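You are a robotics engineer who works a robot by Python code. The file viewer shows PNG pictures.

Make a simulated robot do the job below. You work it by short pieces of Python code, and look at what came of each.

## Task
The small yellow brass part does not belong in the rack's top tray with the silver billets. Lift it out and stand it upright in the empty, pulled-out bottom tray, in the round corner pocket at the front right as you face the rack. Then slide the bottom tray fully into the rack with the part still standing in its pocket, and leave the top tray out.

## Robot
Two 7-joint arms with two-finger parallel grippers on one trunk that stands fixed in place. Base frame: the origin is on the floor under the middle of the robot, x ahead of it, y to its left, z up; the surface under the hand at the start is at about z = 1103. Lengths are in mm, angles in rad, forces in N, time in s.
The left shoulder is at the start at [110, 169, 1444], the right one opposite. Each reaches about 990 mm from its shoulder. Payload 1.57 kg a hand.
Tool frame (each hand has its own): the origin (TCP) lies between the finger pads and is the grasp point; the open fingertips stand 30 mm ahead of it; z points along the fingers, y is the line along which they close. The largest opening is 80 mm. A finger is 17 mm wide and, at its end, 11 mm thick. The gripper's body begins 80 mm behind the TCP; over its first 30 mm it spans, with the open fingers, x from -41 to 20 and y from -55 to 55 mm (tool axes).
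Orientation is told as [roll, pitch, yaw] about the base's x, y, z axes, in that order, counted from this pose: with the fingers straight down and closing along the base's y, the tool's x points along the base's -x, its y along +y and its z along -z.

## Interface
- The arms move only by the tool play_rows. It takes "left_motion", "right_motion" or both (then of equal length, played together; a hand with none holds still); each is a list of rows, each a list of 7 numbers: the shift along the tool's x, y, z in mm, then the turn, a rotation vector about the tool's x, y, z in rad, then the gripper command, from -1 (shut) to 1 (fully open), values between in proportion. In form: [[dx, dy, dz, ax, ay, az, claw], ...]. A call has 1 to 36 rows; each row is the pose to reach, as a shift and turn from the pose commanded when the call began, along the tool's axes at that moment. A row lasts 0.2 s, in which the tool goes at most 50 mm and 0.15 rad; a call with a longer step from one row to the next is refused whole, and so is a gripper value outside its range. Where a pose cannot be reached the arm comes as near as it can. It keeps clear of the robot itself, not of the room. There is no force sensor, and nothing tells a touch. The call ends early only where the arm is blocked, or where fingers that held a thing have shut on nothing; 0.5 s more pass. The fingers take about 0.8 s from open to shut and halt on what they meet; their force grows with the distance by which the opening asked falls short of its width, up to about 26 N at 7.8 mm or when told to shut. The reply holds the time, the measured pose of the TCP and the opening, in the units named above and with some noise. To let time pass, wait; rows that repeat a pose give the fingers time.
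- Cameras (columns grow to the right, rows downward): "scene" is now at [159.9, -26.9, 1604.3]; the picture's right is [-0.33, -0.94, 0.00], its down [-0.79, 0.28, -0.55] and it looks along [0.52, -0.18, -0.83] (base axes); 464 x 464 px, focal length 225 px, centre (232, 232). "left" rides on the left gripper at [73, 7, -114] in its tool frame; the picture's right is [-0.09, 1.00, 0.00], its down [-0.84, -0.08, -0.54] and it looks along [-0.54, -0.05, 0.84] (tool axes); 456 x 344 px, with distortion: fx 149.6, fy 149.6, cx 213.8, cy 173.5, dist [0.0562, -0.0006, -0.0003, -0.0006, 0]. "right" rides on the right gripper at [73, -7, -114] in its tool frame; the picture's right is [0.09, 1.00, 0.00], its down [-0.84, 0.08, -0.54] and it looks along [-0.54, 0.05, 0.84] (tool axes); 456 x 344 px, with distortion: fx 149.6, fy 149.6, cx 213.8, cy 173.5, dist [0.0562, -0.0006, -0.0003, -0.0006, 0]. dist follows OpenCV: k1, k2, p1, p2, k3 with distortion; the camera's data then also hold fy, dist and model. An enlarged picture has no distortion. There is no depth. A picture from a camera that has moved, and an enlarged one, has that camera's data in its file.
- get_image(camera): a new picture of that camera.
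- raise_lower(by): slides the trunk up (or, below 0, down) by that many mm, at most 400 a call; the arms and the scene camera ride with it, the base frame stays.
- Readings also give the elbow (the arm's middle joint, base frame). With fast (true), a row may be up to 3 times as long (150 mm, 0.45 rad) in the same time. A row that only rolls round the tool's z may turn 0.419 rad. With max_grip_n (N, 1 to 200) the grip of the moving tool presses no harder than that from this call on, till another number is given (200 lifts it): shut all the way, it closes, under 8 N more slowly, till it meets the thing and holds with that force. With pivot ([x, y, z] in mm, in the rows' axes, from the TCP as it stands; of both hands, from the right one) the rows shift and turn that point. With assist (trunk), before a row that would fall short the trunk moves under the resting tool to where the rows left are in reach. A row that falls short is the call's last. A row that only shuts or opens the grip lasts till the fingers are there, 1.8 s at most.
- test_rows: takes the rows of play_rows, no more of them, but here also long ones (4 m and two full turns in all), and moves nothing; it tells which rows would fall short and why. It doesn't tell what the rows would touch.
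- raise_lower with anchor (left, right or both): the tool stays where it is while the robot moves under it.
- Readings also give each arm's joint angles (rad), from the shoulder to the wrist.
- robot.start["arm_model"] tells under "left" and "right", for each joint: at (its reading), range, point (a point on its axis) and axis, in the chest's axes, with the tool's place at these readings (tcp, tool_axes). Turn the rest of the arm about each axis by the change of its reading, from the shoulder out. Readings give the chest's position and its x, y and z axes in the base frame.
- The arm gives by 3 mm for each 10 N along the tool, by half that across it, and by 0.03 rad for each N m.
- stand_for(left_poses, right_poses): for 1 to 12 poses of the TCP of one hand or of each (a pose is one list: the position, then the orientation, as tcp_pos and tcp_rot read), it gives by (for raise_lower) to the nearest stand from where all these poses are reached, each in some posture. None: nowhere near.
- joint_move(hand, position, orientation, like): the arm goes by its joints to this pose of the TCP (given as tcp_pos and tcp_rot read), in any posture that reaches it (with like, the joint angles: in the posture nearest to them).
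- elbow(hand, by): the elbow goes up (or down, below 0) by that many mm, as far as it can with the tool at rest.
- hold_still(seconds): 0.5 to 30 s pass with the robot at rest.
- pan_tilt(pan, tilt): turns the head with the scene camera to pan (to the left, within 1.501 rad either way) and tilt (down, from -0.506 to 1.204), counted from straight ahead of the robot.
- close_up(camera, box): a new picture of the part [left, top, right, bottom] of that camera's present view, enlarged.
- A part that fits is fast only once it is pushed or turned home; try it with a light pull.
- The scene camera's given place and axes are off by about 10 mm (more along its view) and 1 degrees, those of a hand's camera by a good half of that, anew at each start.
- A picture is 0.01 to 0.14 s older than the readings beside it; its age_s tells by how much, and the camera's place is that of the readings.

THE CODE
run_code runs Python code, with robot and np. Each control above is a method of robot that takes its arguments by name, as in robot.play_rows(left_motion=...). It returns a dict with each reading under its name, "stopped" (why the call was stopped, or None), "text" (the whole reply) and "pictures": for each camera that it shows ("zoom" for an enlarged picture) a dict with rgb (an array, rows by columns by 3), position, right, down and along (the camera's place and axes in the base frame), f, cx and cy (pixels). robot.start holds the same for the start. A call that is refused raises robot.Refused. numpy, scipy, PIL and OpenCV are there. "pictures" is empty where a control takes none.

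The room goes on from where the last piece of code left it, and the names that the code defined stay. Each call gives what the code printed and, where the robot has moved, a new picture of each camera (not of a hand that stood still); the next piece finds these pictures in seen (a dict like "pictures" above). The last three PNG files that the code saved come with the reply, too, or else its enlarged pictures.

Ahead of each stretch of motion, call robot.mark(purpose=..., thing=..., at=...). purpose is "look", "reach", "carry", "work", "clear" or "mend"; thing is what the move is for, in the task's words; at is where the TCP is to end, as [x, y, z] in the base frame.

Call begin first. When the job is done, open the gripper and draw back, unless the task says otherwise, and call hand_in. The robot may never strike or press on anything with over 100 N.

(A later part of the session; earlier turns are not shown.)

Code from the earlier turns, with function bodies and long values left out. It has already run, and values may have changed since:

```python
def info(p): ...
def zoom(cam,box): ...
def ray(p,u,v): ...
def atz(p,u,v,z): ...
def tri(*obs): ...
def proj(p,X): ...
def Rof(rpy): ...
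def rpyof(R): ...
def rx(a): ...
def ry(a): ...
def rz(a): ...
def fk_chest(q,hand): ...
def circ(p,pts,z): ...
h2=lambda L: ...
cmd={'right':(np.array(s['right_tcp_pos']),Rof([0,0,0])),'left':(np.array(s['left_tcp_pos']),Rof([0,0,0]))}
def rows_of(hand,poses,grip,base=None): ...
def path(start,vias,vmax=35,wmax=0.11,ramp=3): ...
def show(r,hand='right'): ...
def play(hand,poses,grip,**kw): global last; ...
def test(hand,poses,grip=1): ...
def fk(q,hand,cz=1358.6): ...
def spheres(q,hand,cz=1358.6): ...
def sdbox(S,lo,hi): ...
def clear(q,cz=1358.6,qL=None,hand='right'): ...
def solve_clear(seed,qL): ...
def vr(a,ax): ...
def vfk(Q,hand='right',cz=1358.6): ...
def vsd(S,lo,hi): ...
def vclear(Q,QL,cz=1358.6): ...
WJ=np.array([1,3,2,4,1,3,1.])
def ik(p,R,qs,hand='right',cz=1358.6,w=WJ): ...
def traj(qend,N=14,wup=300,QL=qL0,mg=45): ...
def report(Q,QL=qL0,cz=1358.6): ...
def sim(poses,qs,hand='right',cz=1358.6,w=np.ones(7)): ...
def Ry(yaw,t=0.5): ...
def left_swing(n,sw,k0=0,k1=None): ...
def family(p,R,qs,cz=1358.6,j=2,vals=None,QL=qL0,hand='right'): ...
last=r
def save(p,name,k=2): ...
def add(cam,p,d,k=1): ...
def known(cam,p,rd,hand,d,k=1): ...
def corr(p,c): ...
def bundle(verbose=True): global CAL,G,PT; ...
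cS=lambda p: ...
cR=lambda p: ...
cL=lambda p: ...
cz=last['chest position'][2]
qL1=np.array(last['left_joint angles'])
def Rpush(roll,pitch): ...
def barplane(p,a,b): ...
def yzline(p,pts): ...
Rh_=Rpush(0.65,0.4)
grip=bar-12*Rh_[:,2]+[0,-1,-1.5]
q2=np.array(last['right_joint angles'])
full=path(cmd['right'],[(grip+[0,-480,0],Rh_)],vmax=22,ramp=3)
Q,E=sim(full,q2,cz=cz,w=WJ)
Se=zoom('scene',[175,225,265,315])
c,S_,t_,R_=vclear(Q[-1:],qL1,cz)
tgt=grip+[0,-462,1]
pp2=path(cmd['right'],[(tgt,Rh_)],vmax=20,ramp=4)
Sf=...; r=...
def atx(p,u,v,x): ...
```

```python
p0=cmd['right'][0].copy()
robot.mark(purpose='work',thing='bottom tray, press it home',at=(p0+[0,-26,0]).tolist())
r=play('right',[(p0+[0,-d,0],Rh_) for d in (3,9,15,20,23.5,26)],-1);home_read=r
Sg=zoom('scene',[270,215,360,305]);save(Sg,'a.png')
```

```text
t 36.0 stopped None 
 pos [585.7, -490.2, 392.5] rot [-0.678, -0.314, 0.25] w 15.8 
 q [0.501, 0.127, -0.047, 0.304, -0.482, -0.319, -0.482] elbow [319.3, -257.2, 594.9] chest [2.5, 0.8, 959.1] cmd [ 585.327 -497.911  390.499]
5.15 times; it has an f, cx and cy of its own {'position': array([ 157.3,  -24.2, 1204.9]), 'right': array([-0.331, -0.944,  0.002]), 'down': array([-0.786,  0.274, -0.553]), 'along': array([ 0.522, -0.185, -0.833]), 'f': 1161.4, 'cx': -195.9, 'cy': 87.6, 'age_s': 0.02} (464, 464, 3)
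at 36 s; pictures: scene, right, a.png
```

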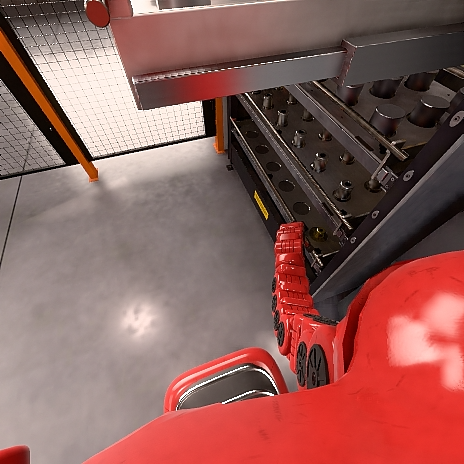

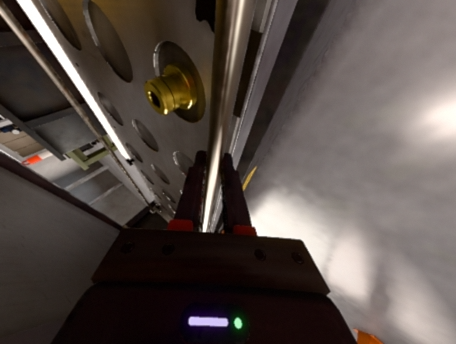

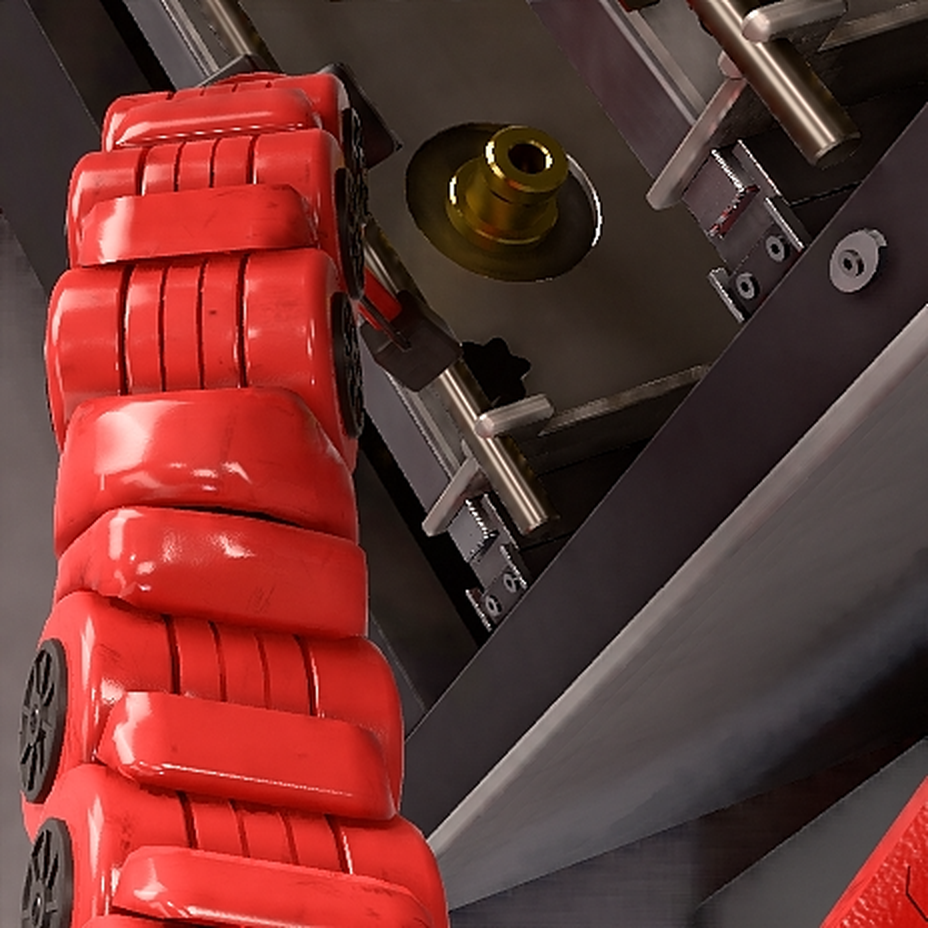

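```python
for n,a,b,x in [('lever',(654,203),(430,529),446.4),('bracket',(754,27),(484,425),448.5),('bar end',(837,153),(541,527),405),('screw1',(777,248),(513,582),405),('screw2',(746,286),(493,606),405)]:
    A=atx(cS(Sg),a[0]/2,a[1]/2,x);C=atz(cS(Sg),b[0]/2,b[1]/2,A[2]-255);print(n,C-A)
```

```text
lever [   0.167   -1.332 -255.   ]
bracket [  -0.09    -0.066 -255.   ]
bar end [   0.502    0.009 -255.   ]
screw1 [  -0.243   -0.965 -255.   ]
screw2 [  -0.512   -0.26  -255.   ]
at 36 s; pictures: none, as the robot has not moved
```

```python
rel=cmd['right'][0]+[0,4,0];end=np.array([520,-340,510.])
pb=path((rel,Rh_),[(rel-55*Rh_[:,2],Rh_),(end,Rh_)],vmax=30,ramp=3)
if 'every row' in test('right',pb,0.3)['text']:
    robot.mark(purpose='clear',thing="bottom tray's handle bar",at=end.tolist())
    r=play('right',[(rel,Rh_),(rel,Rh_)],[0,0.3])
    if r['right_width']>44:
        g=np.clip(0.3+0.7*(np.arange(len(pb))-3)/4,0.3,1)
        r=play('right',pb,g)
        Si=zoom('scene',[270,215,360,305]);save(Si,'a.png')
        Sj=zoom('scene',[60,0,440,330]);save(Sj,'b.png')
```

```text
every row is in reach
t 37.8 stopped None 
 pos [582.9, -492.6, 392.4] rot [-0.691, -0.316, 0.252] w 51.4 
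 q [0.499, 0.126, -0.045, 0.304, -0.492, -0.314, -0.475] elbow [319.3, -255.2, 591.8] chest [2.5, 0.0, 959.2] cmd [ 585.327 -493.911  390.499]
t 40.3 stopped None 
 pos [518.5, -339.0, 512.5] rot [-0.69, -0.317, 0.251] w 80.1 
 q [0.04, 0.003, -0.096, 0.564, -0.735, -0.548, -0.522] elbow [252.8, -147.3, 607.4] chest [2.3, 0.4, 959.4] cmd [ 520. -340.  510.]
5.15 times; it has an f, cx and cy of its own {'position': array([ 157. ,  -24.8, 1205.2]), 'right': array([-0.331, -0.944,  0.002]), 'down': array([-0.786,  0.275, -0.553]), 'along': array([ 0.522, -0.185, -0.833]), 'f': 1161.4, 'cx': -195.9, 'cy': 87.6, 'age_s': 0.041} (464, 464, 3)
1.22 times; it has an f, cx and cy of its own {'position': array([ 157. ,  -24.8, 1205.2]), 'right': array([-0.331, -0.944,  0.002]), 'down': array([-0.786,  0.275, -0.553]), 'along': array([ 0.522, -0.185, -0.833]), 'f': 275.1, 'cx': 210.0, 'cy': 283.3, 'age_s': 0.041} (464, 464, 3)
at 40 s; pictures: scene, right, a.png, b.png
```

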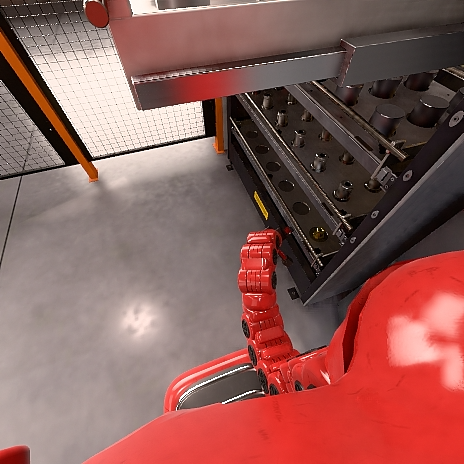

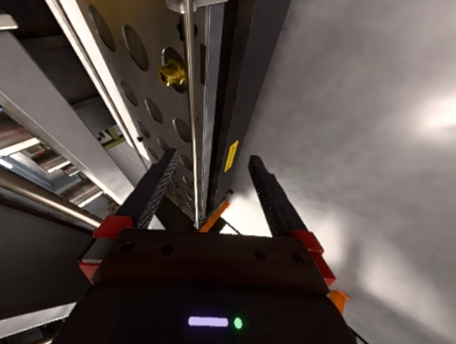

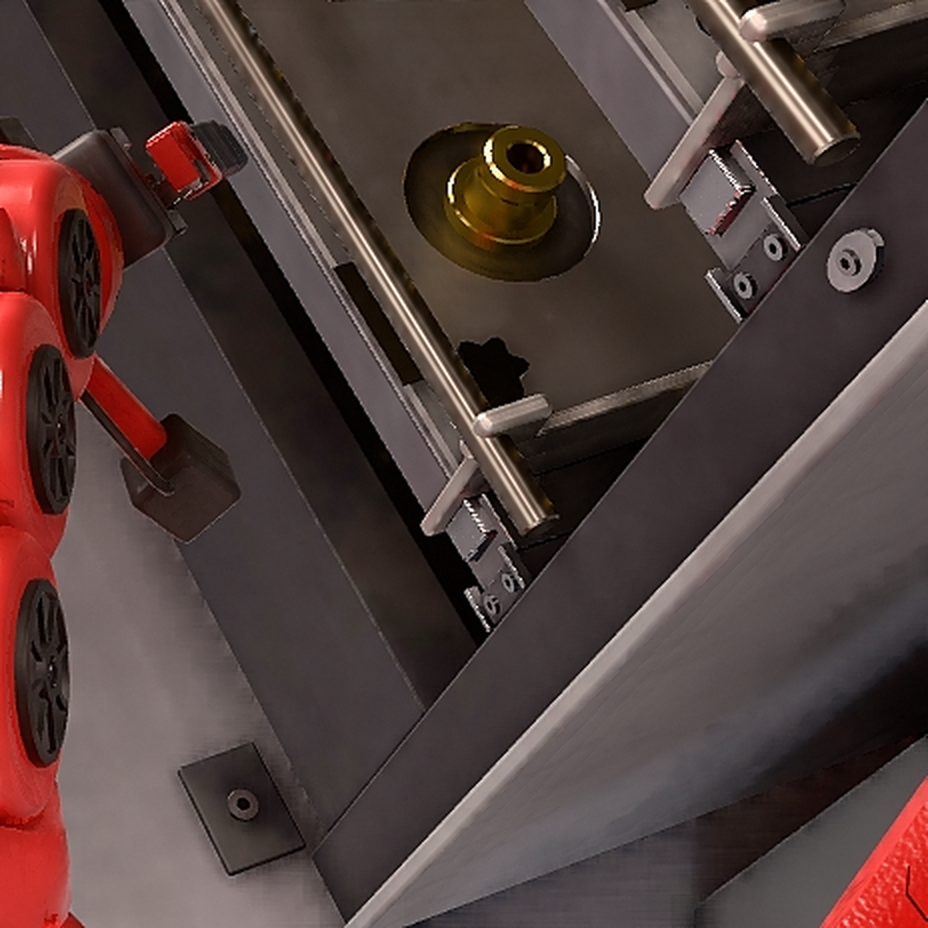

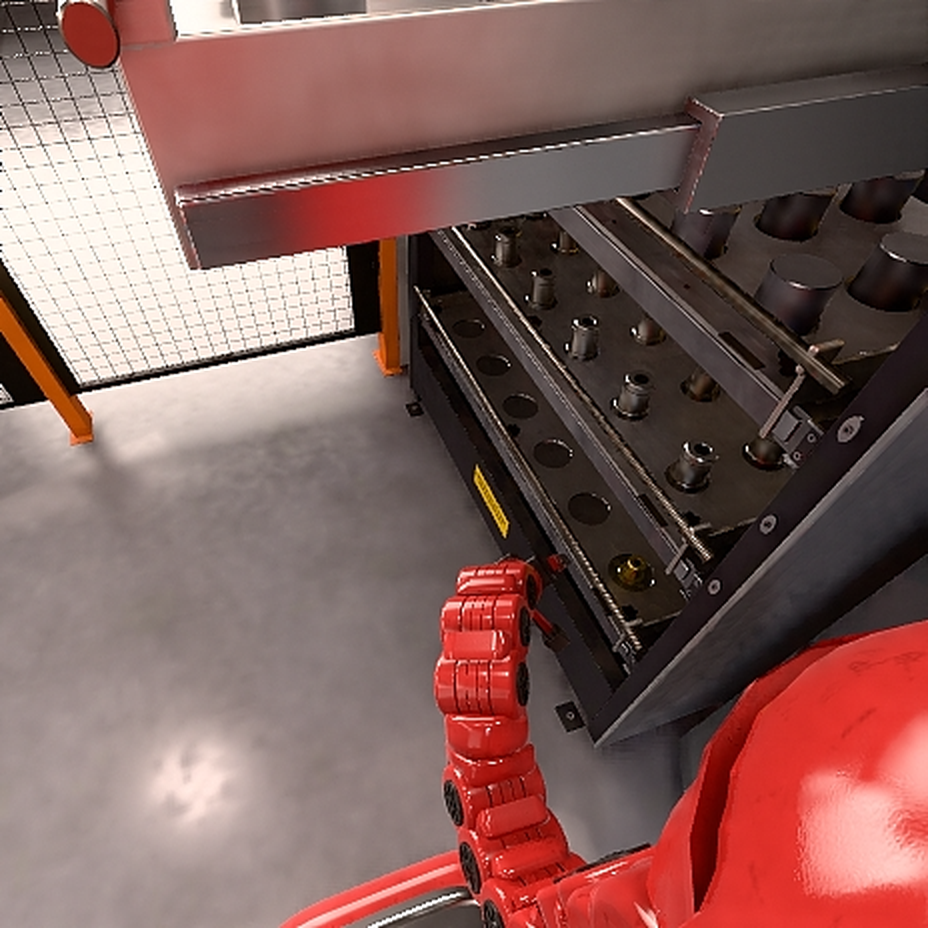

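Request:
hand_in()

```text
Handed in.
```

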